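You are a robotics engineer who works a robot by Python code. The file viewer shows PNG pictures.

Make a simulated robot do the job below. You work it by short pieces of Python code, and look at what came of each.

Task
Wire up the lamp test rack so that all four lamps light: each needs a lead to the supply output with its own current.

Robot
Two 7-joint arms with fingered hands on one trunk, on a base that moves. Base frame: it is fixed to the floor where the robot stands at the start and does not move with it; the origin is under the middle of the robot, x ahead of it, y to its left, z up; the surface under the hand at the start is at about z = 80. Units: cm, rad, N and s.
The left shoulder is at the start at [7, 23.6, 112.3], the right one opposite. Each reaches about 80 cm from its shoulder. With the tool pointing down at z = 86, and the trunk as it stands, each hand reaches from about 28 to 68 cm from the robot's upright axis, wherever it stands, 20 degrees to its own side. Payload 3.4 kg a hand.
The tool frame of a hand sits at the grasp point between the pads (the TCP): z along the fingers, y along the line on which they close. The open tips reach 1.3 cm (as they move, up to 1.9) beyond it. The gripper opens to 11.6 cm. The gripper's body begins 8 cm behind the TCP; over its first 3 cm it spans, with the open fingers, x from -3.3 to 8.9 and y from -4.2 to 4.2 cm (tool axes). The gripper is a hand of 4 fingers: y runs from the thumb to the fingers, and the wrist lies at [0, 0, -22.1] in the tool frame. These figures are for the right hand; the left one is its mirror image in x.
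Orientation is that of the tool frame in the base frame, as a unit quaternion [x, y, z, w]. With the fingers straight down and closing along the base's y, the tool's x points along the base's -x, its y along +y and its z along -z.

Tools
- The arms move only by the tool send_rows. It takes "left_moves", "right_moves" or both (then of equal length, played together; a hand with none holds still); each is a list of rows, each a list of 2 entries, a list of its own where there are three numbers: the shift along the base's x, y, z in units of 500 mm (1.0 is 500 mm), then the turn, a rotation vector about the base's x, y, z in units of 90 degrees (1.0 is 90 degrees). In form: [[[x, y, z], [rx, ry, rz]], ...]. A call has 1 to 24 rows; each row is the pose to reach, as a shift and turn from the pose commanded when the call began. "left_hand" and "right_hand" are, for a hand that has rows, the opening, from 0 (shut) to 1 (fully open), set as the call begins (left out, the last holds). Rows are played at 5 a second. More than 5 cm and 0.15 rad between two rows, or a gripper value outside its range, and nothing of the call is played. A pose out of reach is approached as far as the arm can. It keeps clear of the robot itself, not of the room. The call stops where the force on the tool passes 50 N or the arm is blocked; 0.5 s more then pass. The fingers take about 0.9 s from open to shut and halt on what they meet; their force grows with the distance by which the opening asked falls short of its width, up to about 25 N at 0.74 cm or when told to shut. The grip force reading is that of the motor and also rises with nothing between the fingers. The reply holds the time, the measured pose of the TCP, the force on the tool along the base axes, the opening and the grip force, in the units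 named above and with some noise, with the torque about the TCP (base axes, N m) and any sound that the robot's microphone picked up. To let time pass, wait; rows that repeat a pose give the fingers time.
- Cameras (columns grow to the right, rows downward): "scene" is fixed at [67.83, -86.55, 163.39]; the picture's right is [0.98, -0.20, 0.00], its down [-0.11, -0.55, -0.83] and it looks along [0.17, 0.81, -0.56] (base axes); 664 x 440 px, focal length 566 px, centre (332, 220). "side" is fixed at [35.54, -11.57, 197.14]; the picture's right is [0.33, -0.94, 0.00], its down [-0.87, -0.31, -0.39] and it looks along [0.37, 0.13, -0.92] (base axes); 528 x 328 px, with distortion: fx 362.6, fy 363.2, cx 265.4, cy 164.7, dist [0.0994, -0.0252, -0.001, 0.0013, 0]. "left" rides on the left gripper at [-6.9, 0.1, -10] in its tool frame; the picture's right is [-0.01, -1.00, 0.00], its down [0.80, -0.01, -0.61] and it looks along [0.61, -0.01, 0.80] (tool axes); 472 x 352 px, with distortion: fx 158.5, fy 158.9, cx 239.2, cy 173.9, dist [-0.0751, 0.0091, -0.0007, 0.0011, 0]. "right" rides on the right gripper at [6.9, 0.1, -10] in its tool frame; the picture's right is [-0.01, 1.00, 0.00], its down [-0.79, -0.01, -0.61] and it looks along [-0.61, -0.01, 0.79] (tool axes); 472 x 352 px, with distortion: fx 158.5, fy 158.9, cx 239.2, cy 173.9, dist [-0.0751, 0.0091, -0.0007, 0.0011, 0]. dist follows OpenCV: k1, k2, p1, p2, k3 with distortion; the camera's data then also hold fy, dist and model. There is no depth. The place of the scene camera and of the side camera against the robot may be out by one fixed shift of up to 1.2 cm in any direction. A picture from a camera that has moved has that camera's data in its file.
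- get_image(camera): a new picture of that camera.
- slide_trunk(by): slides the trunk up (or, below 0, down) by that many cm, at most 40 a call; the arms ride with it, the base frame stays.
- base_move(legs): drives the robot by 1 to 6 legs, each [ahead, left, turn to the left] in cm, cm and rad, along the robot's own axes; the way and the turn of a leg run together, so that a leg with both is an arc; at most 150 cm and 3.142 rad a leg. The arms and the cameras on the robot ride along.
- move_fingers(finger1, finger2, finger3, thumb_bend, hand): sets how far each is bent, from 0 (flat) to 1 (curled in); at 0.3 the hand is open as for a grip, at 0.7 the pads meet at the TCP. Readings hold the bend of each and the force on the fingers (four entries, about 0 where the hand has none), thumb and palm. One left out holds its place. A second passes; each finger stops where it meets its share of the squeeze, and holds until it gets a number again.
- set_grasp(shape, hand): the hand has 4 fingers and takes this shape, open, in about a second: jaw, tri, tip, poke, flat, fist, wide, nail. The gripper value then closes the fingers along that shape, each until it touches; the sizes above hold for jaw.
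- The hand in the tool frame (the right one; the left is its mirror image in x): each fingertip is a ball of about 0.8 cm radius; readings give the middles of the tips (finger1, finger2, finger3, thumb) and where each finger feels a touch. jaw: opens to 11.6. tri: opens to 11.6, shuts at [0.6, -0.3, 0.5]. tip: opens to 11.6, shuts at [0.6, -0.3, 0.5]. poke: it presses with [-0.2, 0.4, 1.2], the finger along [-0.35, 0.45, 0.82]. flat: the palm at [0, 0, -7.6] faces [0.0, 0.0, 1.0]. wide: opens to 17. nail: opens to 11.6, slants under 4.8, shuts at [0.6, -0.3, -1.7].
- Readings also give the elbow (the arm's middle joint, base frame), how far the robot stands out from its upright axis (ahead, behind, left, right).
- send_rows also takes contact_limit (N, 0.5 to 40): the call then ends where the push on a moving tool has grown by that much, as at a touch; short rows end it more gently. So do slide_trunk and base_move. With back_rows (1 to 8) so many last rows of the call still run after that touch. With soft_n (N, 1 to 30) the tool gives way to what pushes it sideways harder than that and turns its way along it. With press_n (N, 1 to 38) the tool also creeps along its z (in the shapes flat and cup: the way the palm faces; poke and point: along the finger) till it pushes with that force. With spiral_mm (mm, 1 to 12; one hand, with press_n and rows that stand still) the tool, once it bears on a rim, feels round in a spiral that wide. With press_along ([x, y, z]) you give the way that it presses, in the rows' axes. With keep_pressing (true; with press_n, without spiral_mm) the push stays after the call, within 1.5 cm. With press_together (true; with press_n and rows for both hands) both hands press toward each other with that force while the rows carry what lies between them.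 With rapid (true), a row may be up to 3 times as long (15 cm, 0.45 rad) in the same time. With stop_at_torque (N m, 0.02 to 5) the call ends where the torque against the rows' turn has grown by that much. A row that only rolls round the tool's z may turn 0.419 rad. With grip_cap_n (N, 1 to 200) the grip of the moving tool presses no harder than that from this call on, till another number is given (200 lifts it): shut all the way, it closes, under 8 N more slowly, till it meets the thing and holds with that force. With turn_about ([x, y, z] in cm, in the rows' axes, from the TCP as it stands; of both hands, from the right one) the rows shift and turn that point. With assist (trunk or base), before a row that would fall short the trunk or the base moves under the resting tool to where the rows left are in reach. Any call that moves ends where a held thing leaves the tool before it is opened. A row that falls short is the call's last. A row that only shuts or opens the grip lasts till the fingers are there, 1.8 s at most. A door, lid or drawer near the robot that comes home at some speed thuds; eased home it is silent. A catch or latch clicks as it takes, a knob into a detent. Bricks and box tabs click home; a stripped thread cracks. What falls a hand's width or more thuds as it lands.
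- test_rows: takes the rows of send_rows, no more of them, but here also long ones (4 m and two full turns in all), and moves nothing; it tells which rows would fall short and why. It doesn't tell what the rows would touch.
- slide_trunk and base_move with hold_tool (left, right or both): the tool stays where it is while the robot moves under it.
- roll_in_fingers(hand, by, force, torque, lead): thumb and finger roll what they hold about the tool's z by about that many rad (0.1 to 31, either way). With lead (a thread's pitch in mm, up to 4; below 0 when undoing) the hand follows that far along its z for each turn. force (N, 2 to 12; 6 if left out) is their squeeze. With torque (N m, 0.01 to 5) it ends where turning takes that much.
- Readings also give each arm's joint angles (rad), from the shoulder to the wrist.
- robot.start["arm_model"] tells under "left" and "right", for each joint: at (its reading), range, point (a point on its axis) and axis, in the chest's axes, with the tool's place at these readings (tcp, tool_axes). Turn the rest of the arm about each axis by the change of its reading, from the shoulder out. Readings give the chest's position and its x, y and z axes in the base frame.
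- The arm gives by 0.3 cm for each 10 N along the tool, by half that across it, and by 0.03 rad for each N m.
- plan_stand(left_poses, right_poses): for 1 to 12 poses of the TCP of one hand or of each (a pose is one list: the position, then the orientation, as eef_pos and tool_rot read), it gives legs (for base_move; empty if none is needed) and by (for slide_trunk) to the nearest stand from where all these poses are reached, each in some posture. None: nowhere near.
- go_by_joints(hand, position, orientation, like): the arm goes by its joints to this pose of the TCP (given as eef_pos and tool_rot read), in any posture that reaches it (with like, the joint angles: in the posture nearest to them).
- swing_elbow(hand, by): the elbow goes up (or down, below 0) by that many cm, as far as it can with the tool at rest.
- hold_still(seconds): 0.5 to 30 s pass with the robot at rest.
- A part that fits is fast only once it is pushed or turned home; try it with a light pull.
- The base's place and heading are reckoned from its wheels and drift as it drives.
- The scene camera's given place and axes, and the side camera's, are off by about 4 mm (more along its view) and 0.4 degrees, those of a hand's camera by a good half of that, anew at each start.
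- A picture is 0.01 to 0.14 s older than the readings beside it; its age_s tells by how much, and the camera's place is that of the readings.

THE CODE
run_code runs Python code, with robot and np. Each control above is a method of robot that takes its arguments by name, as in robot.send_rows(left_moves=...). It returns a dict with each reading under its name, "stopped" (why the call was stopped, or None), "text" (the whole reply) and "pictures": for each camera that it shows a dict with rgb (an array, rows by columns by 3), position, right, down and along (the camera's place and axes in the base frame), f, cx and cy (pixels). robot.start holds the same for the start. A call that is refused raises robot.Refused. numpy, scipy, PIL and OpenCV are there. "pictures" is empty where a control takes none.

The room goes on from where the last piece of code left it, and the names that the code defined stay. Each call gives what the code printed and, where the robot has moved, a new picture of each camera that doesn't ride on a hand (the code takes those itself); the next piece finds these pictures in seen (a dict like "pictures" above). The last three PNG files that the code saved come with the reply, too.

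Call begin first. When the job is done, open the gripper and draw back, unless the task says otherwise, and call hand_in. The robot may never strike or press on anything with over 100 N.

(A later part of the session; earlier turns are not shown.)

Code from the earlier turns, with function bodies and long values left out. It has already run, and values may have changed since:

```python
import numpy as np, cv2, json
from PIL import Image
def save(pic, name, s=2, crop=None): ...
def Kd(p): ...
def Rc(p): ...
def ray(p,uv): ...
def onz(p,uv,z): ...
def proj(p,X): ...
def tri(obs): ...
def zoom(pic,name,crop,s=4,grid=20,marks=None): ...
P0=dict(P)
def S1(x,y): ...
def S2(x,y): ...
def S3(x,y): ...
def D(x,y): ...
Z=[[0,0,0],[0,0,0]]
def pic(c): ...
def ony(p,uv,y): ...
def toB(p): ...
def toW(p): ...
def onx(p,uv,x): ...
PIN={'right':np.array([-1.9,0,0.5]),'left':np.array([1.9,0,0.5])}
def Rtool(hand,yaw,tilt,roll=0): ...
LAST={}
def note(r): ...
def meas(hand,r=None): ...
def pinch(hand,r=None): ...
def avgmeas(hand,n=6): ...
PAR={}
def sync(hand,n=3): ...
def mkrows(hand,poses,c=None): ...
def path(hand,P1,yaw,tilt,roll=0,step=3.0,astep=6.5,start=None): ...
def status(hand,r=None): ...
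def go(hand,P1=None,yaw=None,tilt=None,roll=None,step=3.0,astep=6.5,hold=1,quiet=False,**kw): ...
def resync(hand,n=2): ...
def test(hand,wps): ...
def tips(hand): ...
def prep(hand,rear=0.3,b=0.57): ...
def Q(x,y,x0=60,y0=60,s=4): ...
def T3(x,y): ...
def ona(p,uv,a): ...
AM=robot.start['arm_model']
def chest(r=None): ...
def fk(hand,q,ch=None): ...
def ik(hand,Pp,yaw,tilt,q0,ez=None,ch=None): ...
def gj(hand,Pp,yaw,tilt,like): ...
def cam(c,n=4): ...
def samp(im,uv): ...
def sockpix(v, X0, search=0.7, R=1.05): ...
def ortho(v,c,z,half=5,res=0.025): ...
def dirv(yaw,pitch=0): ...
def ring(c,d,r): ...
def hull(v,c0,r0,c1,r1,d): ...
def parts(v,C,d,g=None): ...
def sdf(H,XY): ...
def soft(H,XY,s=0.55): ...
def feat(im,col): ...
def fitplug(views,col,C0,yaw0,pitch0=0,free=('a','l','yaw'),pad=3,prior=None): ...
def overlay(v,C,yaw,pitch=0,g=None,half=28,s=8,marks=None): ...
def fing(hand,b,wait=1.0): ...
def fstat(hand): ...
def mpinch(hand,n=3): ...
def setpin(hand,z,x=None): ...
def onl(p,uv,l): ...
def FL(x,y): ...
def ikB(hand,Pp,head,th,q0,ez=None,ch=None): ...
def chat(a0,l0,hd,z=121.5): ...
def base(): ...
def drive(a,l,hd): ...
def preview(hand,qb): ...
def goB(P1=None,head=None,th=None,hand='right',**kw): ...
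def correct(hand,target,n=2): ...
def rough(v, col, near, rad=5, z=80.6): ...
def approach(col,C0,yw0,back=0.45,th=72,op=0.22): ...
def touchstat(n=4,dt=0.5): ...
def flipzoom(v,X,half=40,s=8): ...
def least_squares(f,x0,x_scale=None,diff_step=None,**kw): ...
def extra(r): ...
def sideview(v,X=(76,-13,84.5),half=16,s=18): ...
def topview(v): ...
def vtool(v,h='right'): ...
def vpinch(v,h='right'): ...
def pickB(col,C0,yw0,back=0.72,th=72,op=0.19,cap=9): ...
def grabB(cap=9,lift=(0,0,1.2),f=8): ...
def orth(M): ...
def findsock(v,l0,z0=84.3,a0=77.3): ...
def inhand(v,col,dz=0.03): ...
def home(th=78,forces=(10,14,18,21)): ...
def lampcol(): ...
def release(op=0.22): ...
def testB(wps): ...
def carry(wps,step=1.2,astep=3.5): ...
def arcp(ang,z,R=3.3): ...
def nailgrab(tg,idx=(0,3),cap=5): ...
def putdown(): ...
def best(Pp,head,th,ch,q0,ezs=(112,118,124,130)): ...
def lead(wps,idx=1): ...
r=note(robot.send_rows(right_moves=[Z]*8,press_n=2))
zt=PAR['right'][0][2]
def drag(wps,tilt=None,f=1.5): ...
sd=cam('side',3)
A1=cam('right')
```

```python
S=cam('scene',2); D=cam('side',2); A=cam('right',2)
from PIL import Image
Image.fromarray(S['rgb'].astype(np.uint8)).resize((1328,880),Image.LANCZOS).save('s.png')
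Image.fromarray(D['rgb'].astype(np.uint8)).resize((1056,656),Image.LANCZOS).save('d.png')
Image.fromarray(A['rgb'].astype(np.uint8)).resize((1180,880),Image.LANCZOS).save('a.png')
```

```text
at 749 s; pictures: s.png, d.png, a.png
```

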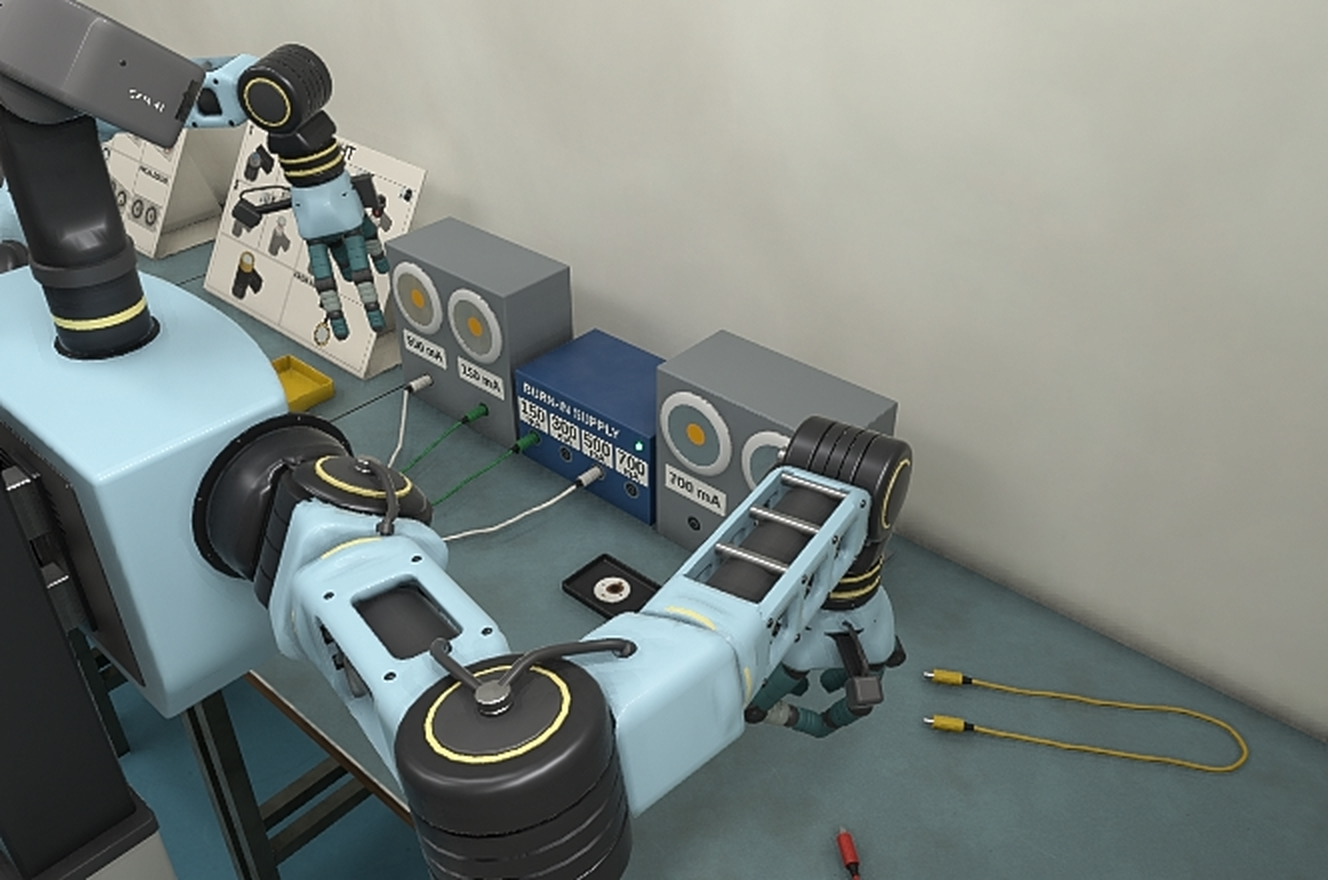

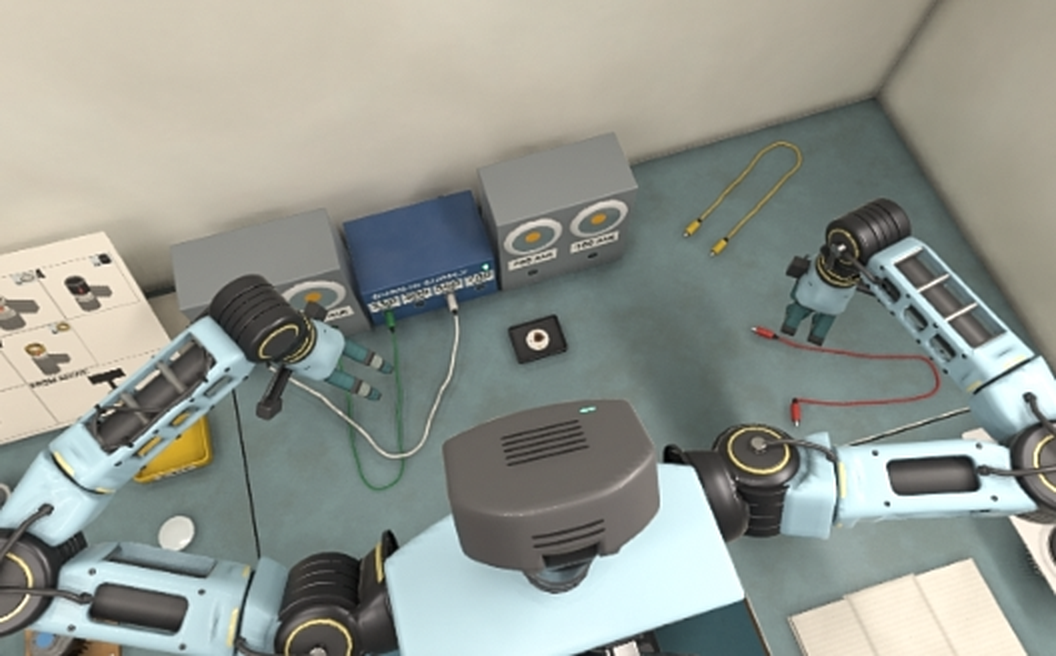

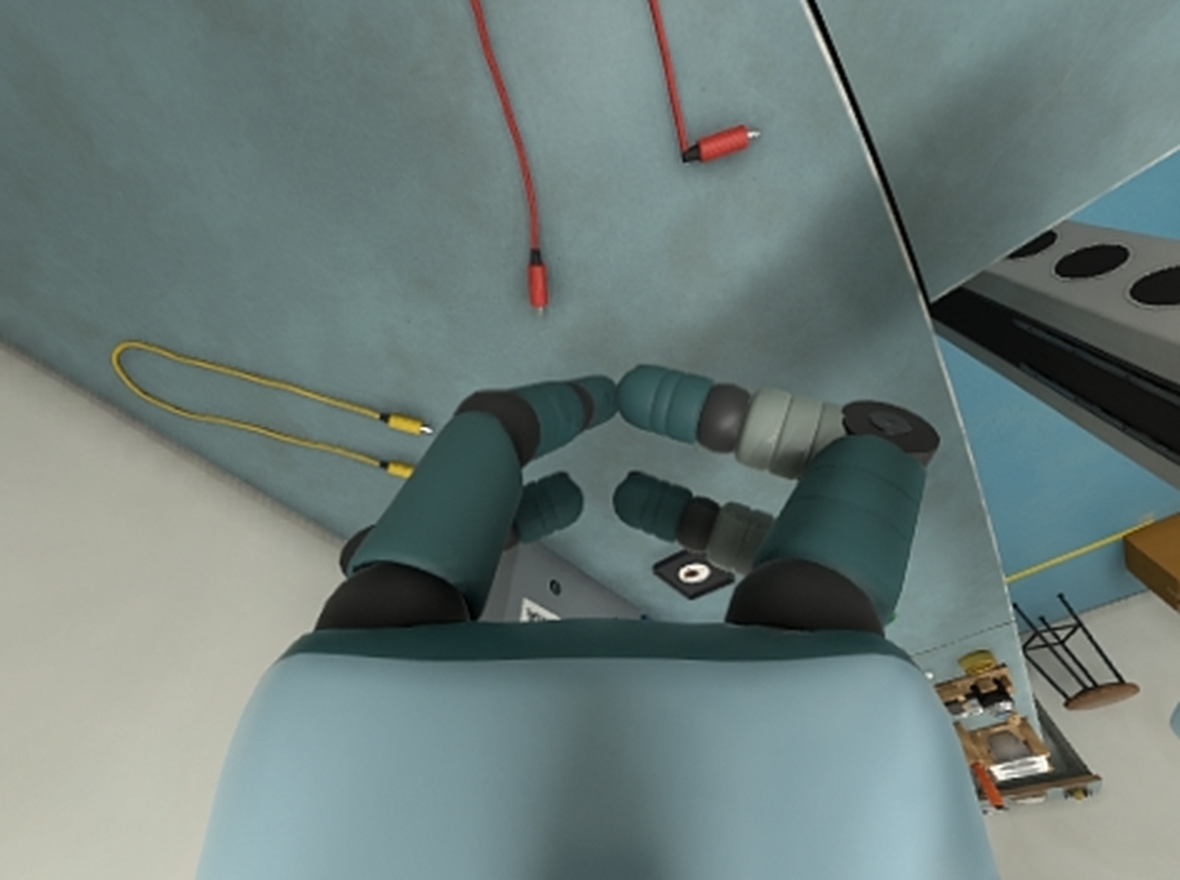

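```python
print(base(), LAST['r']['right_joint angles'], LAST['r']['right_elbow'] if 'right_elbow' in LAST['r'] else None)
print(AM['right']['range'])
old=PIN['right'].copy(); PIN['right']=np.array([-1.9,0,0.5])
q0=np.array([1.2,1.2,-2.0,2.0,-1.2,-0.5,-2.3])
for b in [(12,-35,0),(6,-35,0),(2,-35,0),(6,-33,-10)]:
    print('base',b); q=q0
    for P_,h in [((55,-84,90),48),((55.8,-84.3,81),48),((62,-65,86),20),((68.8,-48.2,84.6),0),((74.5,-48.2,84.6),0),((74.5,-38.8,84.6),0)]:
        q,e,el=ikB('right',P_,h,72,q,ez=108,ch=chat(*b)); print('  ',P_,h,q.round(2),e,el.round(0))
PIN['right']=old
Image.fromarray(ortho(D,(62,-72),80.3,42,0.1)).save('o.png')
```

```text
(np.float64(22.780193642534993), np.float64(-35.17181794574469), np.float64(-0.49450588655885175)) [1.096, 2.016, -1.07, 2.176, -1.377, 1.511, 0.894] [68.13, -54.93, 122.27]
[[-1.15192, 2.96706], [-0.40143, 2.56563], [-2.56563, 2.56563], [0.03491, 2.51327], [-2.86234, 2.86234], [-2.00713, 2.00713], [-3.00197, 3.00197]]
base (12, -35, 0)
   (55, -84, 90) 48 [ 1.27  1.49 -2.13  1.12 -2.81 -1.21 -0.71] 0.03 [ 23. -86. 119.]
   (55.8, -84.3, 81) 48 [ 0.62  1.11 -1.55  0.58 -2.81 -1.39 -0.75] 0.01 [ 27. -82. 110.]
   (62, -65, 86) 20 [-0.34  1.09 -0.29  1.91 -1.28 -0.14 -2.52] 0.0 [ 17. -83. 108.]
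   (68.8, -48.2, 84.6) 0 [ 0.98  0.65 -1.79  1.73 -0.44 -1.18 -2.78] 0.0 [ 38. -73. 108.]
   (74.5, -48.2, 84.6) 0 [ 1.01  0.56 -1.73  1.51 -0.39 -1.02 -2.79] 0.0 [ 39. -71. 108.]
   (74.5, -38.8, 84.6) 0 [ 1.07  0.26 -1.83  1.33 -0.27 -1.14 -2.77] 0.0 [ 42. -63. 108.]
base (6, -35, 0)
   (55, -84, 90) 48 [ 1.14  1.29 -1.95  0.87 -2.81 -1.25 -0.61] 0.03 [ 21. -84. 116.]
   (55.8, -84.3, 81) 48 [ 0.78  0.87 -1.83  0.2  -2.64 -1.47 -0.64] 1.32 [ 26. -78. 107.]
   (62, -65, 86) 20 [ 0.14  1.11 -0.69  1.72 -1.23 -0.14 -2.45] 0.0 [ 17. -82. 108.]
   (68.8, -48.2, 84.6) 0 [ 1.01  0.56 -1.72  1.5  -0.39 -1.01 -2.79] 0.0 [ 33. -71. 108.]
   (74.5, -48.2, 84.6) 0 [ 1.03  0.43 -1.68  1.21 -0.36 -0.84 -2.79] 0.0 [ 35. -67. 108.]
   (74.5, -38.8, 84.6) 0 [ 1.07  0.13 -1.77  1.   -0.26 -0.92 -2.78] 0.0 [ 37. -60. 108.]
base (2, -35, 0)
   (55, -84, 90) 48 [ 1.09  1.1  -1.89  0.58 -2.81 -1.33 -0.53] 0.03 [ 21. -82. 114.]
   (55.8, -84.3, 81) 48 [ 0.84  0.83 -1.81  0.2  -2.7  -1.4  -0.6 ] 2.97 [ 23. -77. 107.]
   (62, -65, 86) 20 [ 0.23  0.96 -0.64  1.56 -2.81  0.02 -0.95] 0.01 [ 15. -80. 105.]
   (68.8, -48.2, 84.6) 0 [ 0.25 -0.35  0.2   1.25 -2.81  0.19 -2.29] 2.93 [ 18. -50.  97.]
   (74.5, -48.2, 84.6) 0 [ 0.56 -0.35  0.36  0.85 -2.81  0.08 -2.4 ] 1.91 [ 25. -50. 101.]
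   (74.5, -38.8, 84.6) 0 [ 0.78 -0.35 -0.07  0.39 -1.84 -0.37 -2.95] 1.15 [ 29. -49. 105.]
base (6, -33, -10)
   (55, -84, 90) 48 [ 1.09  0.69 -2.52  0.08 -2.24 -1.58 -0.47] 0.01 [ 24. -77. 109.]
   (55.8, -84.3, 81) 48 [ 1.    0.68 -2.49  0.2  -2.2  -1.42 -0.63] 3.71 [ 23. -76. 108.]
   (62, -65, 86) 20 [ 0.63  0.97 -1.17  1.53 -1.69 -0.1  -1.94] 0.0 [ 16. -80. 108.]
   (68.8, -48.2, 84.6) 0 [ 1.06  0.35 -1.77  1.31 -0.38 -0.87 -2.79] 0.0 [ 30. -68. 108.]
   (74.5, -48.2, 84.6) 0 [ 1.07  0.18 -1.74  0.95 -0.37 -0.67 -2.77] 0.0 [ 32. -64. 108.]
   (74.5, -38.8, 84.6) 0 [ 1.06 -0.14 -1.81  0.68 -0.29 -0.71 -2.76] 0.0 [ 32. -55. 108.]
at 749 s; pictures: o.png
```

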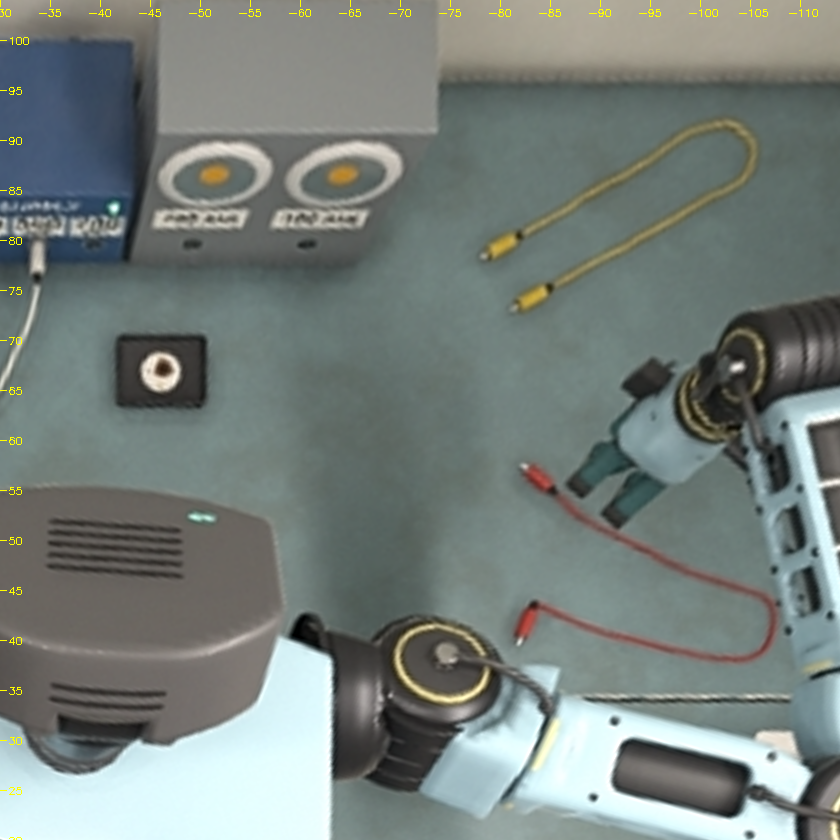

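```python
print(chest())
old=PIN['right'].copy(); PIN['right']=np.array([-1.9,0,0.5])
for b in [(14,-35,0,121.5),(12,-35,0,115),(8,-35,0,113),(10,-33,-10,115),(14,-35,0,112)]:
  for ez in (104,112,120):
    print('base',b,ez); q=np.array([1.0,1.2,-1.8,1.2,-2.3,-1.0,-1.2])
    for P_,h in [((55.8,-84.3,81),48),((60,-72,86),30),((64,-58,86),10),((68.8,-48.2,84.6),0),((74.5,-48.2,84.6),0)]:
        q,e,el=ikB('right',P_,h,72,q,ez=ez,ch=chat(*b)); print('  ',P_,h,q.round(2),e,el.round(0))
PIN['right']=old
```

```text
(array([ 23.03, -35.52, 116.71]), array([[ 1.  ,  0.01,  0.  ],
       [-0.01,  1.  , -0.  ],
       [-0.  ,  0.  ,  1.  ]]))
base (14, -35, 0, 121.5) 104
   (55.8, -84.3, 81) 48 [ 0.54  1.19 -1.49  0.7  -2.81 -1.36 -0.79] 0.03 [ 27. -83. 111.]
   (60, -72, 86) 30 [-0.68  1.27 -0.01  1.74 -2.81 -0.42 -0.9 ] 0.03 [ 18. -85. 113.]
   (64, -58, 86) 10 [-0.4   0.24 -0.03  2.04 -2.81  0.37 -1.7 ] 0.01 [ 13. -65.  96.]
   (68.8, -48.2, 84.6) 0 [-0.25 -0.35  0.02  1.77 -2.81  0.25 -2.24] 3.06 [ 17. -49.  96.]
   (74.5, -48.2, 84.6) 0 [-0.02 -0.35  0.09  1.55 -2.81  0.25 -2.25] 3.22 [ 23. -49.  96.]
base (14, -35, 0, 121.5) 112
   (55.8, -84.3, 81) 48 [ 0.87  1.16 -2.13  0.7  -2.45 -1.42 -0.9 ] 0.0 [ 30. -83. 112.]
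   (60, -72, 86) 30 [-0.68  1.27 -0.01  1.74 -2.81 -0.42 -0.9 ] 0.0 [ 18. -85. 113.]
   (64, -58, 86) 10 [-0.4   0.24 -0.03  2.04 -2.81  0.37 -1.7 ] 0.03 [ 13. -65.  96.]
   (68.8, -48.2, 84.6) 0 [-0.25 -0.35  0.02  1.77 -2.81  0.25 -2.24] 3.06 [ 17. -49.  96.]
   (74.5, -48.2, 84.6) 0 [-0.02 -0.35  0.09  1.55 -2.81  0.25 -2.25] 3.22 [ 23. -49.  96.]
base (14, -35, 0, 121.5) 120
   (55.8, -84.3, 81) 48 [ 1.04  1.1  -2.52  0.71 -2.21 -1.47 -0.95] 0.04 [ 31. -82. 113.]
   (60, -72, 86) 30 [ 1.58  1.51 -2.52  1.74 -2.1  -0.62 -1.38] 0.0 [ 24. -86. 119.]
   (64, -58, 86) 10 [ 1.51  0.97 -2.52  2.04 -0.69 -1.09 -2.37] 0.0 [ 37. -80. 118.]
   (68.8, -48.2, 84.6) 0 [ 1.52  0.34 -2.52  1.8  -0.11 -1.38 -2.25] 0.01 [ 47. -66. 118.]
   (74.5, -48.2, 84.6) 0 [ 1.53  0.28 -2.52  1.59 -0.06 -1.2  -2.23] 0.0 [ 47. -65. 118.]
base (12, -35, 0, 115) 104
   (55.8, -84.3, 81) 48 [ 0.88  1.39 -1.75  0.98 -2.81 -1.25 -0.72] 0.02 [ 24. -85. 110.]
   (60, -72, 86) 30 [ 1.89  1.73 -2.52  1.87 -2.67 -0.36 -0.86] 0.01 [ 17. -86. 112.]
   (64, -58, 86) 10 [ 0.68  1.26 -1.36  2.17 -0.5  -0.77 -2.95] 0.01 [ 26. -84. 107.]
   (68.8, -48.2, 84.6) 0 [ 1.07  0.74 -1.72  1.92 -0.31 -1.23 -2.92] 0.0 [ 38. -75. 104.]
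   (74.5, -48.2, 84.6) 0 [ 1.09  0.65 -1.67  1.71 -0.25 -1.08 -2.94] 0.0 [ 39. -73. 104.]
base (12, -35, 0, 115) 112
   (55.8, -84.3, 81) 48 [ 1.42  1.32 -2.52  0.98 -2.54 -1.31 -0.83] 0.0 [ 27. -85. 111.]
   (60, -72, 86) 30 [ 1.88  1.73 -2.51  1.87 -2.66 -0.36 -0.87] 0.0 [ 17. -86. 112.]
   (64, -58, 86) 10 [-0.3   0.2   0.02  2.17 -2.81  0.62 -1.69] 0.06 [ 14. -64.  89.]
   (68.8, -48.2, 84.6) 0 [-0.18 -0.35  0.04  1.89 -2.81  0.42 -2.22] 5.1 [ 17. -49.  89.]
   (74.5, -48.2, 84.6) 0 [ 0.05 -0.35  0.11  1.66 -2.81  0.41 -2.24] 5.2 [ 23. -50.  89.]
base (12, -35, 0, 115) 120
   (55.8, -84.3, 81) 48 [ 1.42  1.32 -2.52  0.99 -2.54 -1.31 -0.83] 0.02 [ 27. -85. 112.]
   (60, -72, 86) 30 [-0.55  1.88 -0.38  1.87 -1.86 -0.68 -1.39] 0.0 [ 25. -85. 120.]
   (64, -58, 86) 10 [-1.1   2.52  0.17  2.18 -0.46 -1.18 -2.06] 0.29 [ 40. -74. 123.]
   (68.8, -48.2, 84.6) 0 [-1.1   2.52  0.5   2.16 -0.02 -1.07 -2.34] 7.89 [ 40. -74. 123.]
   (74.5, -48.2, 84.6) 0 [-1.1   2.52  0.54  2.02  0.01 -0.91 -2.37] 9.37 [ 40. -73. 123.]
base (8, -35, 0, 113) 104
   (55.8, -84.3, 81) 48 [ 1.1   1.32 -1.92  0.89 -2.81 -1.26 -0.63] 0.01 [ 23. -84. 108.]
   (60, -72, 86) 30 [ 1.94  1.6  -2.52  1.8  -2.59 -0.35 -0.82] 0.01 [ 16. -86. 111.]
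   (64, -58, 86) 10 [-0.12  0.19  0.01  2.08 -2.81  0.7  -1.69] 0.06 [ 14. -64.  86.]
   (68.8, -48.2, 84.6) 0 [-0.01 -0.35  0.09  1.79 -2.81  0.47 -2.23] 5.79 [ 17. -49.  87.]
   (74.5, -48.2, 84.6) 0 [ 0.22 -0.35  0.17  1.52 -2.81  0.43 -2.26] 5.68 [ 23. -50.  88.]
base (8, -35, 0, 113) 112
   (55.8, -84.3, 81) 48 [ 1.46  1.24 -2.52  0.89 -2.52 -1.31 -0.74] 0.01 [ 25. -84. 110.]
   (60, -72, 86) 30 [ 1.23  1.59 -1.82  1.8  -2.54 -0.36 -0.86] 0.0 [ 17. -86. 112.]
   (64, -58, 86) 10 [-0.12  0.2   0.01  2.08 -2.81  0.7  -1.69] 0.09 [ 14. -64.  86.]
   (68.8, -48.2, 84.6) 0 [-0.01 -0.35  0.09  1.79 -2.81  0.47 -2.23] 5.79 [ 17. -49.  87.]
   (74.5, -48.2, 84.6) 0 [ 0.22 -0.35  0.17  1.52 -2.81  0.43 -2.26] 5.68 [ 23. -50.  88.]
base (8, -35, 0, 113) 120
   (55.8, -84.3, 81) 48 [ 1.46  1.24 -2.52  0.9  -2.53 -1.31 -0.74] 0.03 [ 25. -84. 110.]
   (60, -72, 86) 30 [-0.74  2.04 -0.2   1.8  -1.74 -0.73 -1.32] 0.0 [ 25. -83. 120.]
   (64, -58, 86) 10 [-1.1   2.42  0.3   2.09 -0.42 -1.01 -2.17] 0.0 [ 35. -76. 120.]
   (68.8, -48.2, 84.6) 0 [-1.1   2.52  0.56  2.06  0.03 -0.98 -2.4 ] 7.6 [ 36. -73. 121.]
   (74.5, -48.2, 84.6) 0 [-1.1   2.52  0.59  1.92  0.06 -0.82 -2.43] 9.61 [ 36. -73. 121.]
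base (10, -33, -10, 115) 104
   (55.8, -84.3, 81) 48 [ 1.08  0.93 -1.95  0.48 -2.81 -1.42 -0.58] 0.01 [ 25. -80. 105.]
   (60, -72, 86) 30 [ 1.04  1.34 -1.59  1.64 -2.81 -0.38 -0.65] 0.02 [ 16. -84. 110.]
   (64, -58, 86) 10 [ 0.    0.34 -0.25  1.95 -2.81  0.59 -1.55] 0.06 [ 14. -66.  89.]
   (68.8, -48.2, 84.6) 0 [ 0.   -0.35 -0.05  1.66 -2.81  0.43 -2.24] 4.81 [ 17. -49.  89.]
   (74.5, -48.2, 84.6) 0 [ 0.24 -0.35  0.01  1.38 -2.81  0.37 -2.23] 4.82 [ 23. -50.  91.]
base (10, -33, -10, 115) 112
   (55.8, -84.3, 81) 48 [ 1.23  0.87 -2.52  0.49 -2.35 -1.47 -0.67] 0.05 [ 26. -80. 107.]
   (60, -72, 86) 30 [ 1.36  1.32 -1.97  1.64 -2.58 -0.41 -0.82] 0.0 [ 17. -84. 112.]
   (64, -58, 86) 10 [ 0.    0.35 -0.25  1.95 -2.81  0.59 -1.55] 0.1 [ 14. -66.  89.]
   (68.8, -48.2, 84.6) 0 [ 0.   -0.35 -0.05  1.66 -2.81  0.43 -2.24] 4.81 [ 17. -49.  89.]
   (74.5, -48.2, 84.6) 0 [ 0.24 -0.35  0.01  1.38 -2.81  0.37 -2.23] 4.82 [ 23. -50.  91.]
base (10, -33, -10, 115) 120
   (55.8, -84.3, 81) 48 [ 1.24  0.87 -2.52  0.51 -2.36 -1.46 -0.67] 0.11 [ 26. -80. 107.]
   (60, -72, 86) 30 [ 1.79  1.22 -2.52  1.64 -2.21 -0.51 -1.06] 0.0 [ 19. -84. 115.]
   (64, -58, 86) 10 [ 1.77  0.74 -2.52  1.95 -0.49 -0.86 -2.34] 0.01 [ 30. -78. 117.]
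   (68.8, -48.2, 84.6) 0 [ 1.74  0.16 -2.52  1.7   0.04 -1.11 -2.25] 0.01 [ 39. -65. 117.]
   (74.5, -48.2, 84.6) 0 [ 1.69  0.08 -2.52  1.43  0.07 -0.93 -2.26] 0.01 [ 39. -63. 116.]
base (14, -35, 0, 112) 104
   (55.8, -84.3, 81) 48 [ 1.65  1.53 -2.51  1.16 -2.81 -1.22 -0.72] 0.02 [ 24. -86. 110.]
   (60, -72, 86) 30 [ 1.57  1.83 -2.14  1.99 -2.81 -0.34 -0.71] 0.02 [ 16. -86. 110.]
   (64, -58, 86) 10 [ 2.16  1.65 -2.52  2.38 -2.81  0.53 -0.41] 8.39 [ 21. -86. 110.]
   (68.8, -48.2, 84.6) 0 [ 1.94  0.24 -2.52  2.04 -2.81  1.37  0.87] 3.61 [ 47. -63. 120.]
   (74.5, -48.2, 84.6) 0 [ 1.91  0.24 -2.52  1.83 -2.81  1.18  0.81] 3.39 [ 47. -63. 119.]
base (14, -35, 0, 112) 112
   (55.8, -84.3, 81) 48 [ 1.65  1.53 -2.52  1.16 -2.81 -1.22 -0.72] 0.01 [ 24. -86. 110.]
   (60, -72, 86) 30 [ 1.31  1.8  -1.93  1.99 -2.61 -0.36 -0.87] 0.0 [ 17. -86. 112.]
   (64, -58, 86) 10 [ 2.16  1.65 -2.52  2.38 -2.81  0.53 -0.41] 8.39 [ 22. -86. 110.]
   (68.8, -48.2, 84.6) 0 [ 1.94  0.24 -2.52  2.04 -2.81  1.37  0.87] 3.61 [ 47. -63. 120.]
   (74.5, -48.2, 84.6) 0 [ 1.91  0.24 -2.52  1.83 -2.81  1.18  0.81] 3.39 [ 47. -63. 119.]
base (14, -35, 0, 112) 120
   (55.8, -84.3, 81) 48 [ 1.65  1.53 -2.52  1.16 -2.81 -1.22 -0.72] 0.01 [ 24. -86. 110.]
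   (60, -72, 86) 30 [-0.23  1.96 -0.69  1.99 -1.87 -0.69 -1.37] 0.0 [ 25. -85. 120.]
   (64, -58, 86) 10 [ 1.8   1.22 -2.52  2.31 -0.49 -0.94 -2.66] 0.01 [ 32. -84. 112.]
   (68.8, -48.2, 84.6) 0 [ 1.83  0.41 -2.52  2.07  0.05 -1.37 -2.31] 0.01 [ 46. -68. 116.]
   (74.5, -48.2, 84.6) 0 [ 1.83  0.36 -2.52  1.86  0.09 -1.19 -2.31] 0.01 [ 47. -67. 117.]
at 749 s; pictures: none, as the robot has not moved
```

```python
drive(13,-35,0)
note(robot.set_grasp(shape='jaw',hand='right')); note(robot.send_rows(right_moves=[Z]*5,right_hand=0.25))
resync('right'); setpin('right',0.5,-1.9)
go('right',(54,-80,100),50,0,0)
q,e,el=ikB('right',(55,-82,96),45,70,np.array([1.4,1.4,-2.3,1.3,-2.4,-1.0,-1.0]),ez=115); print(q.round(2),e,el)
print(LAST['r']['right_joint angles']); preview('right',q); qP=q
```

```text
base [ 13.02 -35.44  -0.48] None
{'right': (array([ 42.18, -81.81,  98.29]), np.float64(50.083221884723564), np.float64(0.07892630465387744), np.float64(0.08305009100444923)), 'left': (array([ 52.3 , -17.45, 107.88]), np.float64(-38.96082614726146), np.float64(9.985168457196995), np.float64(-0.05879265280026182))}
right pinch [ 53.94 -80.    99.88] err [-0.06 -0.01 -0.12] aerr [0.1 0.  0.1] F [ 0.1 -0.2 -0.3] stop None t 759.3
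[ 1.8   1.51 -2.52  1.13 -2.81 -1.29 -0.58] 7.63 [ 23.37 -86.21 115.21]
[1.056, 1.548, -0.869, 1.817, -1.534, 1.754, 0.955]
tcp [ 52.43 -81.38 100.47] wrist [ 52.38 -81.43 122.61] elbow [ 22.84 -86.32 116.92]
tcp [ 61.81 -86.88  97.26] wrist [ 53.51 -84.56 117.66] elbow [ 23.1  -86.29 116.49]
tcp [ 68.49 -92.53  97.05] wrist [ 53.55 -87.72 112.67] elbow [ 23.3  -86.26 116.1 ]
tcp [ 72.03 -95.13  98.36] wrist [ 52.52 -90.92 107.96] elbow [ 23.43 -86.23 115.77]
tcp [ 72.05 -93.44  98.84] wrist [ 50.49 -94.18 103.82] elbow [ 23.49 -86.21 115.51]
tcp [ 67.7  -88.87  97.02] wrist [ 47.6 -97.5 100.5] elbow [ 23.47 -86.2  115.32]
tcp [ 58.35 -84.48  93.93] wrist [  44.04 -100.82   98.23] elbow [ 23.37 -86.21 115.21]
at 759 s; pictures: scene, side
```

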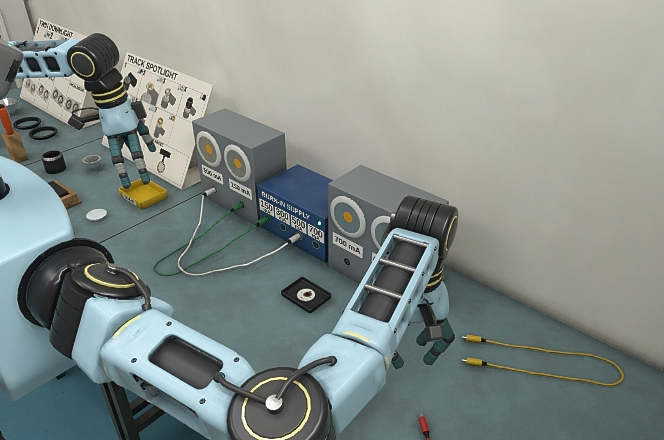

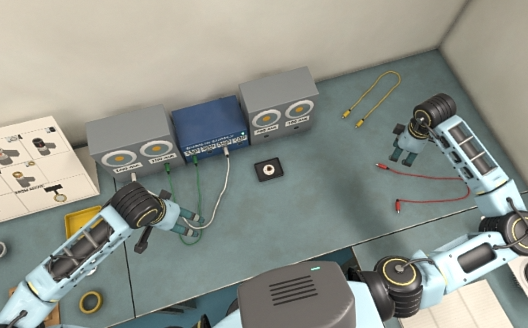

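```python
note(robot.slide_trunk(by=5.0)); resync('right'); resync('left'); print(chest()[0], PAR)
for P_,h,th in [((58,-74,94),35,65),((58,-74,92),35,70),((56,-80,92),45,60),((60,-70,92),30,70)]:
    for ez in (114,120):
        q,e,el=ikB('right',P_,h,th,np.array([1.3,1.3,-2.2,1.5,-2.0,-0.8,-1.4]),ez=ez); print(P_,h,th,q.round(2),e,el.round(0))
```

```text
[ 13.3  -35.44 121.54] {'right': (array([ 53.92, -80.07, 104.89]), np.float64(50.083221884723564), np.float64(0.07892630465387744), np.float64(0.08305009100444923)), 'left': (array([ 52.17, -17.4 , 112.91]), np.float64(-38.96082614726146), np.float64(9.985168457196995), np.float64(-0.05879265280026182))}
(58, -74, 94) 35 65 [ 0.76  1.78 -1.42  1.92 -2.81 -0.44 -0.64] 0.03 [ 18. -86. 124.]
(58, -74, 94) 35 65 [ 0.75  1.78 -1.41  1.92 -2.81 -0.44 -0.64] 0.01 [ 18. -86. 124.]
(58, -74, 92) 35 70 [ 1.44  1.74 -2.12  1.84 -2.81 -0.51 -0.74] 0.02 [ 17. -86. 120.]
(58, -74, 92) 35 70 [ 1.44  1.74 -2.11  1.84 -2.81 -0.51 -0.74] 0.0 [ 17. -86. 120.]
(56, -80, 92) 45 60 [-0.1   1.82 -0.73  1.6  -2.81 -0.81 -0.65] 0.03 [ 22. -86. 126.]
(56, -80, 92) 45 60 [-0.1   1.82 -0.73  1.6  -2.81 -0.81 -0.65] 0.02 [ 22. -86. 126.]
(60, -70, 92) 30 70 [ 1.88  1.74 -2.52  1.97 -2.6  -0.26 -0.96] 0.01 [ 17. -86. 118.]
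(60, -70, 92) 30 70 [ 1.46  1.68 -2.15  1.97 -2.35 -0.31 -1.16] 0.0 [ 19. -87. 120.]
at 763 s; pictures: scene, side
```

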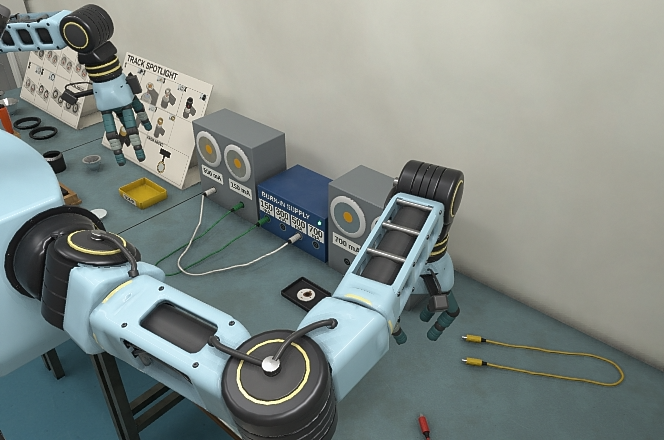

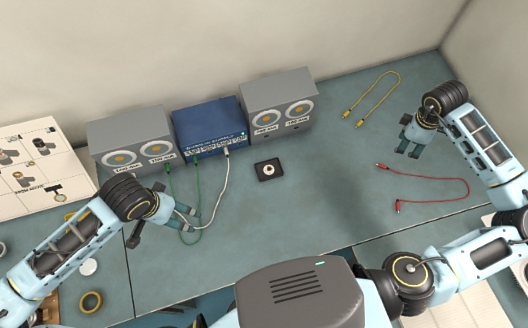

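```python
go('right',(45,-74,103),50,0,0)
for P_,h,th in [((56,-62,94),25,70),((58,-66,92),30,70)]:
    q,e,el=ikB('right',P_,h,th,np.array([1.3,1.1,-2.2,2.0,-1.0,-0.8,-2.2]),ez=118); print(P_,h,th,q.round(2),e,el.round(0))
    preview('right',q)
print(LAST['r']['right_joint angles'])
```

```text
right pinch [ 45.06 -74.2  102.91] err [ 0.06 -0.2  -0.09] aerr [0.1 0.  0.1] F [ 0.   0.5 -0.5] stop None t 764.0
(56, -62, 94) 25 70 [ 1.78  1.78 -2.52  2.34 -0.99 -0.28 -2.63] 0.0 [ 16. -86. 119.]
tcp [ 43.55 -75.71 103.55] wrist [ 43.43 -75.74 125.69] elbow [ 14.65 -85.79 126.11]
tcp [ 46.27 -70.3  100.3 ] wrist [ 43.3  -75.99 121.49] elbow [ 14.67 -85.98 124.66]
tcp [ 48.88 -65.43  98.71] wrist [ 42.82 -75.68 117.37] elbow [ 14.79 -86.1  123.28]
tcp [ 51.4  -61.88  98.19] wrist [ 41.99 -74.89 113.43] elbow [ 14.99 -86.17 121.98]
tcp [ 53.68 -60.1   97.99] wrist [ 40.8  -73.72 109.77] elbow [ 15.26 -86.19 120.79]
tcp [ 55.41 -60.19  97.39] wrist [ 39.24 -72.29 106.45] elbow [ 15.57 -86.17 119.73]
tcp [ 56.16 -61.92  95.96] wrist [ 37.31 -70.72 103.53] elbow [ 15.92 -86.13 118.82]
(58, -66, 92) 30 70 [ 1.81  1.74 -2.52  2.11 -2.06 -0.22 -1.54] 0.0 [ 17. -86. 119.]
tcp [ 43.55 -75.71 103.55] wrist [ 43.43 -75.74 125.69] elbow [ 14.65 -85.79 126.11]
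tcp [ 48.32 -74.81 100.05] wrist [ 43.8  -76.92 121.62] elbow [ 14.86 -86.02 124.56]
tcp [ 52.48 -73.78  97.36] wrist [ 43.86 -77.52 117.41] elbow [ 15.2  -86.18 123.13]
tcp [ 55.75 -72.43  95.45] wrist [ 43.56 -77.64 113.19] elbow [ 15.63 -86.27 121.83]
tcp [ 57.91 -70.66  94.28] wrist [ 42.86 -77.37 109.07] elbow [ 16.15 -86.32 120.71]
tcp [ 58.76 -68.44  93.8 ] wrist [ 41.73 -76.88 105.15] elbow [ 16.7  -86.32 119.77]
tcp [ 58.16 -65.91  93.96] wrist [ 40.14 -76.32 101.53] elbow [ 17.27 -86.31 119.02]
[1.093, 1.888, -1.028, 2.288, -1.407, 1.536, 1.126]
at 764 s; pictures: scene, side
```

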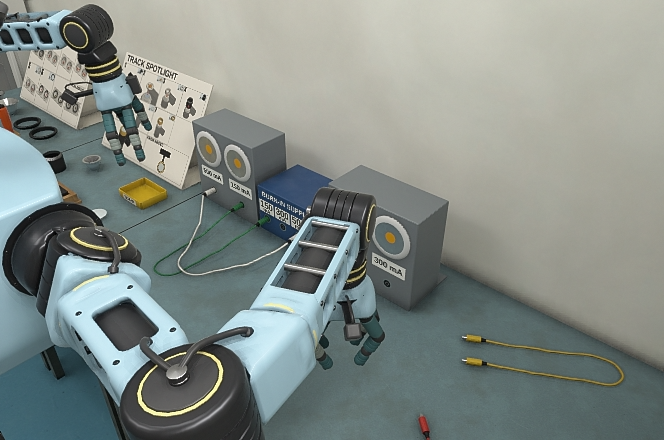

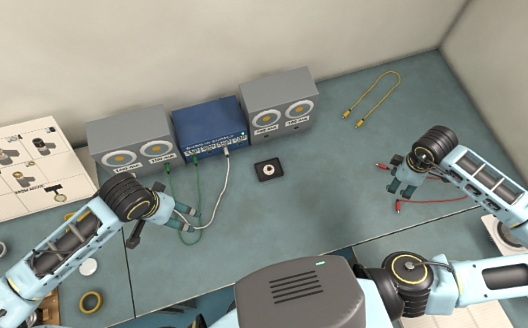

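```python
q,e,el=ikB('right',(60,-58,90),20,70,np.array([1.5,1.2,-2.3,2.1,-0.8,-0.8,-2.4]),ez=118); print(q.round(2),e,el.round(0)); preview('right',q)
r=gj('right',(60,-58,90),200,-70,q); print(toB(r['right_elbow']))
testB([((60,-68,86),28,72),((57,-80,85),42,72),((55.8,-84.3,83),48,72),((55.8,-84.3,81),48,72),((57,-82,84),45,72),((60,-72,85),30,72),((63,-58,85.5),10,72),((68.8,-48.2,84.6),0,72),((74.8,-48.2,84.6),0,78)])
```

```text
[ 1.28  1.34 -2.13  2.21 -0.82 -0.69 -2.62] 0.0 [ 27. -85. 118.]
tcp [ 43.55 -75.71 103.55] wrist [ 43.43 -75.74 125.69] elbow [ 14.65 -85.79 126.11]
tcp [ 48.06 -67.63 100.1 ] wrist [ 44.72 -74.79 120.78] elbow [ 16.73 -86.31 124.38]
tcp [ 51.82 -60.67  98.84] wrist [ 45.38 -73.19 115.93] elbow [ 18.85 -86.55 122.77]
tcp [ 55.17 -56.06  98.42] wrist [ 45.3  -71.14 111.28] elbow [ 20.98 -86.54 121.31]
tcp [ 58.02 -54.21  97.47] wrist [ 44.45 -68.93 106.94] elbow [ 23.09 -86.3  120.02]
tcp [ 59.89 -54.97  95.25] wrist [ 42.87 -66.81 103.  ] elbow [ 25.17 -85.85 118.92]
tcp [ 60.17 -57.94  91.96] wrist [ 40.62 -65.06  99.53] elbow [ 27.2  -85.24 118.02]
right pinch [ 60.   -58.16  89.98] err [ 0.01 -0.15 -0.02] aerr [-0.1  0.2  0. ] F [ 0.32 -0.74  0.6 ] stop None t 767.7
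[1.222, 1.368, -2.065, 2.225, -0.806, -0.674, -2.649]
[ 26.53 -85.4  117.85]
11 every row is in reach
right fingertips at the last pose, as now bent (base frame): [[90.8, 5.2, 88.3], [90.1, 4.7, 84.6], [87.4, 8.3, 84.6], [88.0, 8.8, 88.3]]
at 768 s; pictures: scene, side
```

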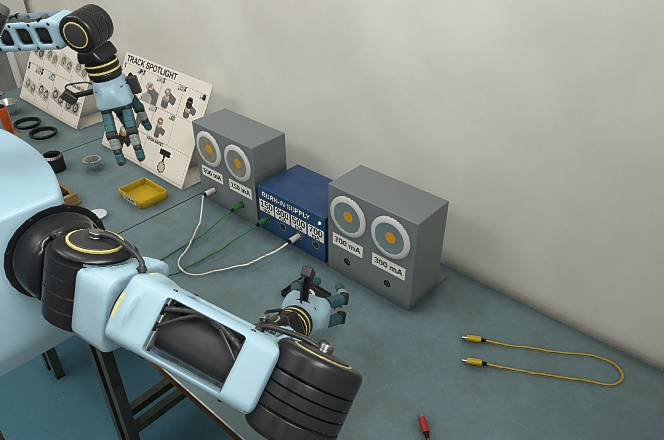

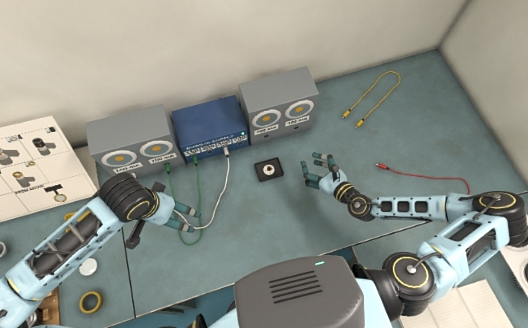

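```python
for p,h in [((60,-68,87),28),((57,-78,86),40),((55,-85,85),48)]:
    r=goB(p,h,72,step=2,astep=4,hold=1); print(r['right_joint angles'],toB(r['right_elbow']))
    if r['stopped']: break
A=cam('right',2); o=rough(A,'red',(56.4,-83.6),5); print(o)
save(A,'a.png',2)
```

```text
right pinch [ 60.12 -68.08  86.87] err [ 0.12 -0.08 -0.13] aerr [0.1 0.  0.1] F [-0.62 -0.16  0.2 ] stop None t 769.5
[1.152, 1.51, -2.037, 1.892, -1.843, -0.501, -1.663] [ 22.75 -86.15 118.76]
right pinch [ 56.83 -78.17  86.03] err [-0.16 -0.17  0.03] aerr [-0.2  0.4  0.1] F [ 0.44 -0.08 -0.4 ] stop None t 771.3
[1.134, 1.525, -2.051, 1.456, -2.602, -0.876, -0.939] [ 22.47 -85.85 118.87]
right pinch [ 54.9  -84.92  85.01] err [-0.1   0.08  0.01] aerr [ 0.  -0.  -0.1] F [-0.1  0.7  0.7] stop None t 772.7
[1.115, 1.332, -2.218, 0.946, -2.581, -1.326, -0.864] [ 26.54 -85.18 116.47]
[(array([ 56.39, -83.29,  80.6 ]), np.float64(49.990295882656916), 3.3525)]
at 773 s; pictures: scene, side, a.png
```

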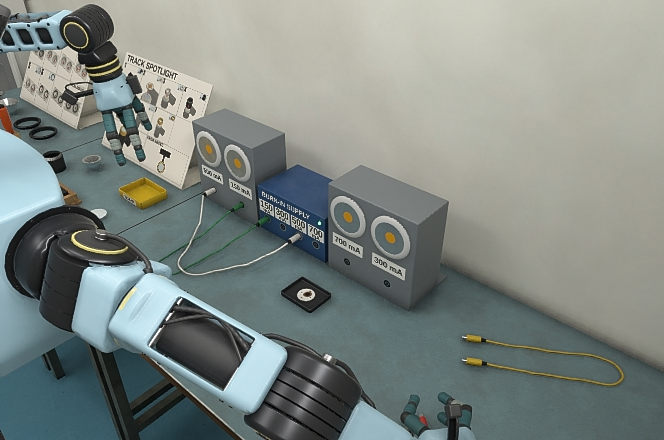

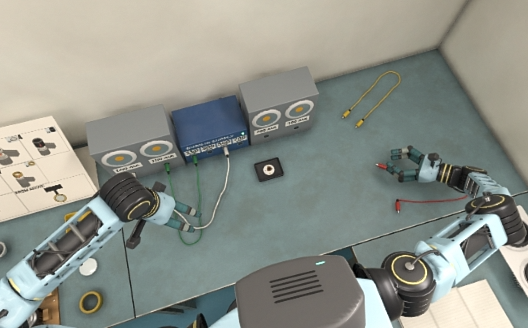

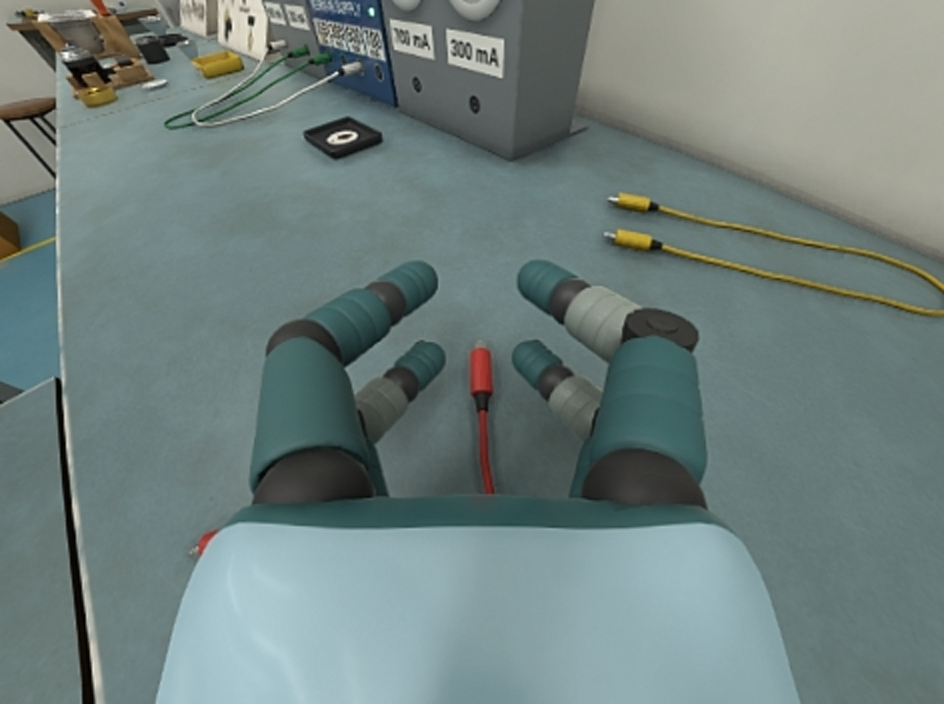

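```python
C,yw,ims=pickB('red',(56.39,-83.29),50)
print(LAST['r']['right_joint angles'])
Image.fromarray(np.hstack([ims[0][:576],ims[1][:576]])).save('p.png')
```

```text
{'a': 56.3, 'l': -83.42, 'yaw': 49.84} rms 0.084
{'a': 56.31, 'l': -83.39, 'yaw': 49.66} rms 0.084
trim [-0.03 -0.1  -0.41] -0.18457680109732166
right pinch [ 55.92 -84.2   81.21] err [ 0.07 -0.02 -0.06] aerr [ 0.1 -0.1 -0.2] F [-0.02  0.05 -0.16] stop None t 777.8
tips [-1.87  1.86  0.51 -1.93 -1.9   0.48] bend [0.63, 0.63, 0.63, 0.63] ff [0.1, 0.1, 0.1, 0.1, 0.1, 0.0] touch None F [-0.02  0.05 -0.16]
[0.922, 1.124, -2.192, 0.667, -2.445, -1.443, -0.88]
at 778 s; pictures: scene, side, p.png
```

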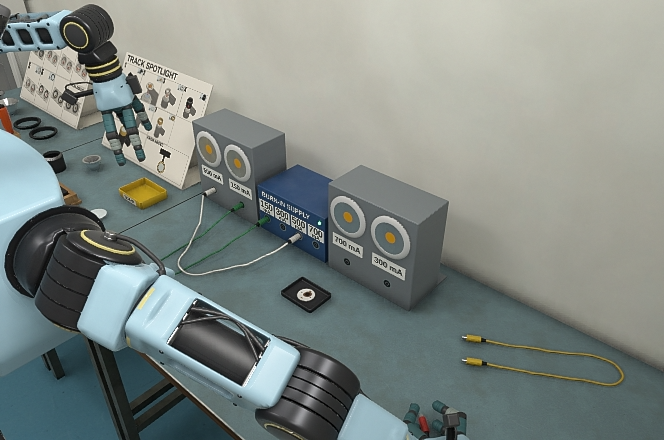

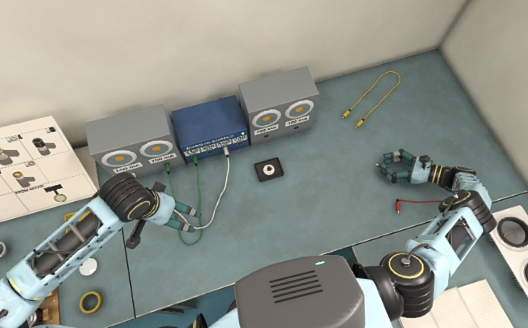

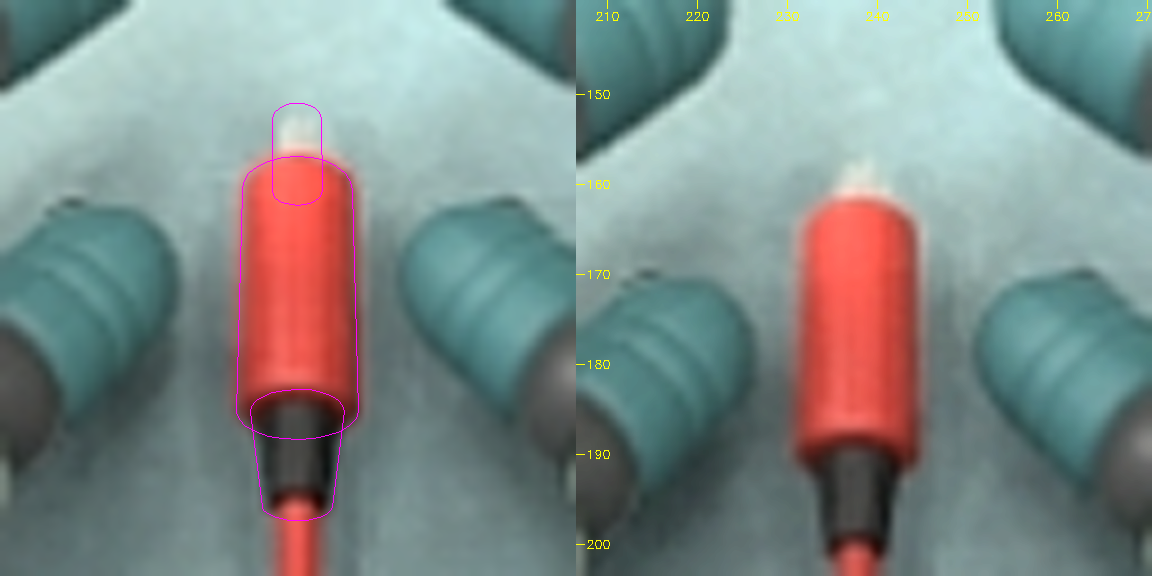

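```python
ok=grabB(); print(ok)
A=cam('right',2); Image.fromarray(topview(A)).save('p.png'); inhand(A,'red')
```

```text
[ 55.79 -84.12  80.61] []
tips [-1.85  1.9   0.39 -1.88 -1.95  0.39] bend [0.63, 0.63, 0.63, 0.63] ff [0.0, 4.8, 4.2, 0.0, 0.1, 0.0] touch [None, [-2.36, 2.04, 1.35], [-2.28, -2.01, 1.2], None] F [-0.13 -0.52  3.55]
[ 55.85 -84.11  80.64] []
tips [-1.88  1.13  0.47 -1.91 -1.19  0.5 ] bend [0.71, 0.67, 0.67, 0.7] ff [0.0, 12.5, 11.8, 0.0, 0.0, 0.1] touch [None, [-2.08, 0.89, 0.94], [-1.98, -0.74, 0.75], None] F [0.66 0.19 7.33]
right pinch [ 55.84 -84.16  81.96] err [-0.01 -0.04 -0.18] aerr [-0.2  0.4  0. ] F [ 0.39  0.16 -0.43] stop None t 783.6
t 785.1 touch [-1.92  0.73  0.53 -1.91 -0.62  0.45] tips [-1.88  1.13  0.47 -1.91 -1.19  0.5 ] f [8.97 9.  ]
True
{'a': 56.28, 'l': -83.61, 'yaw': 49.84} rms 0.127
pinch [ 55.92 -84.09  81.71] C-pinch [0.36 0.48 0.03] yaw-hd 0.0 tip [ 57.79 -81.81  81.74]
at 786 s; pictures: scene, side, p.png
```

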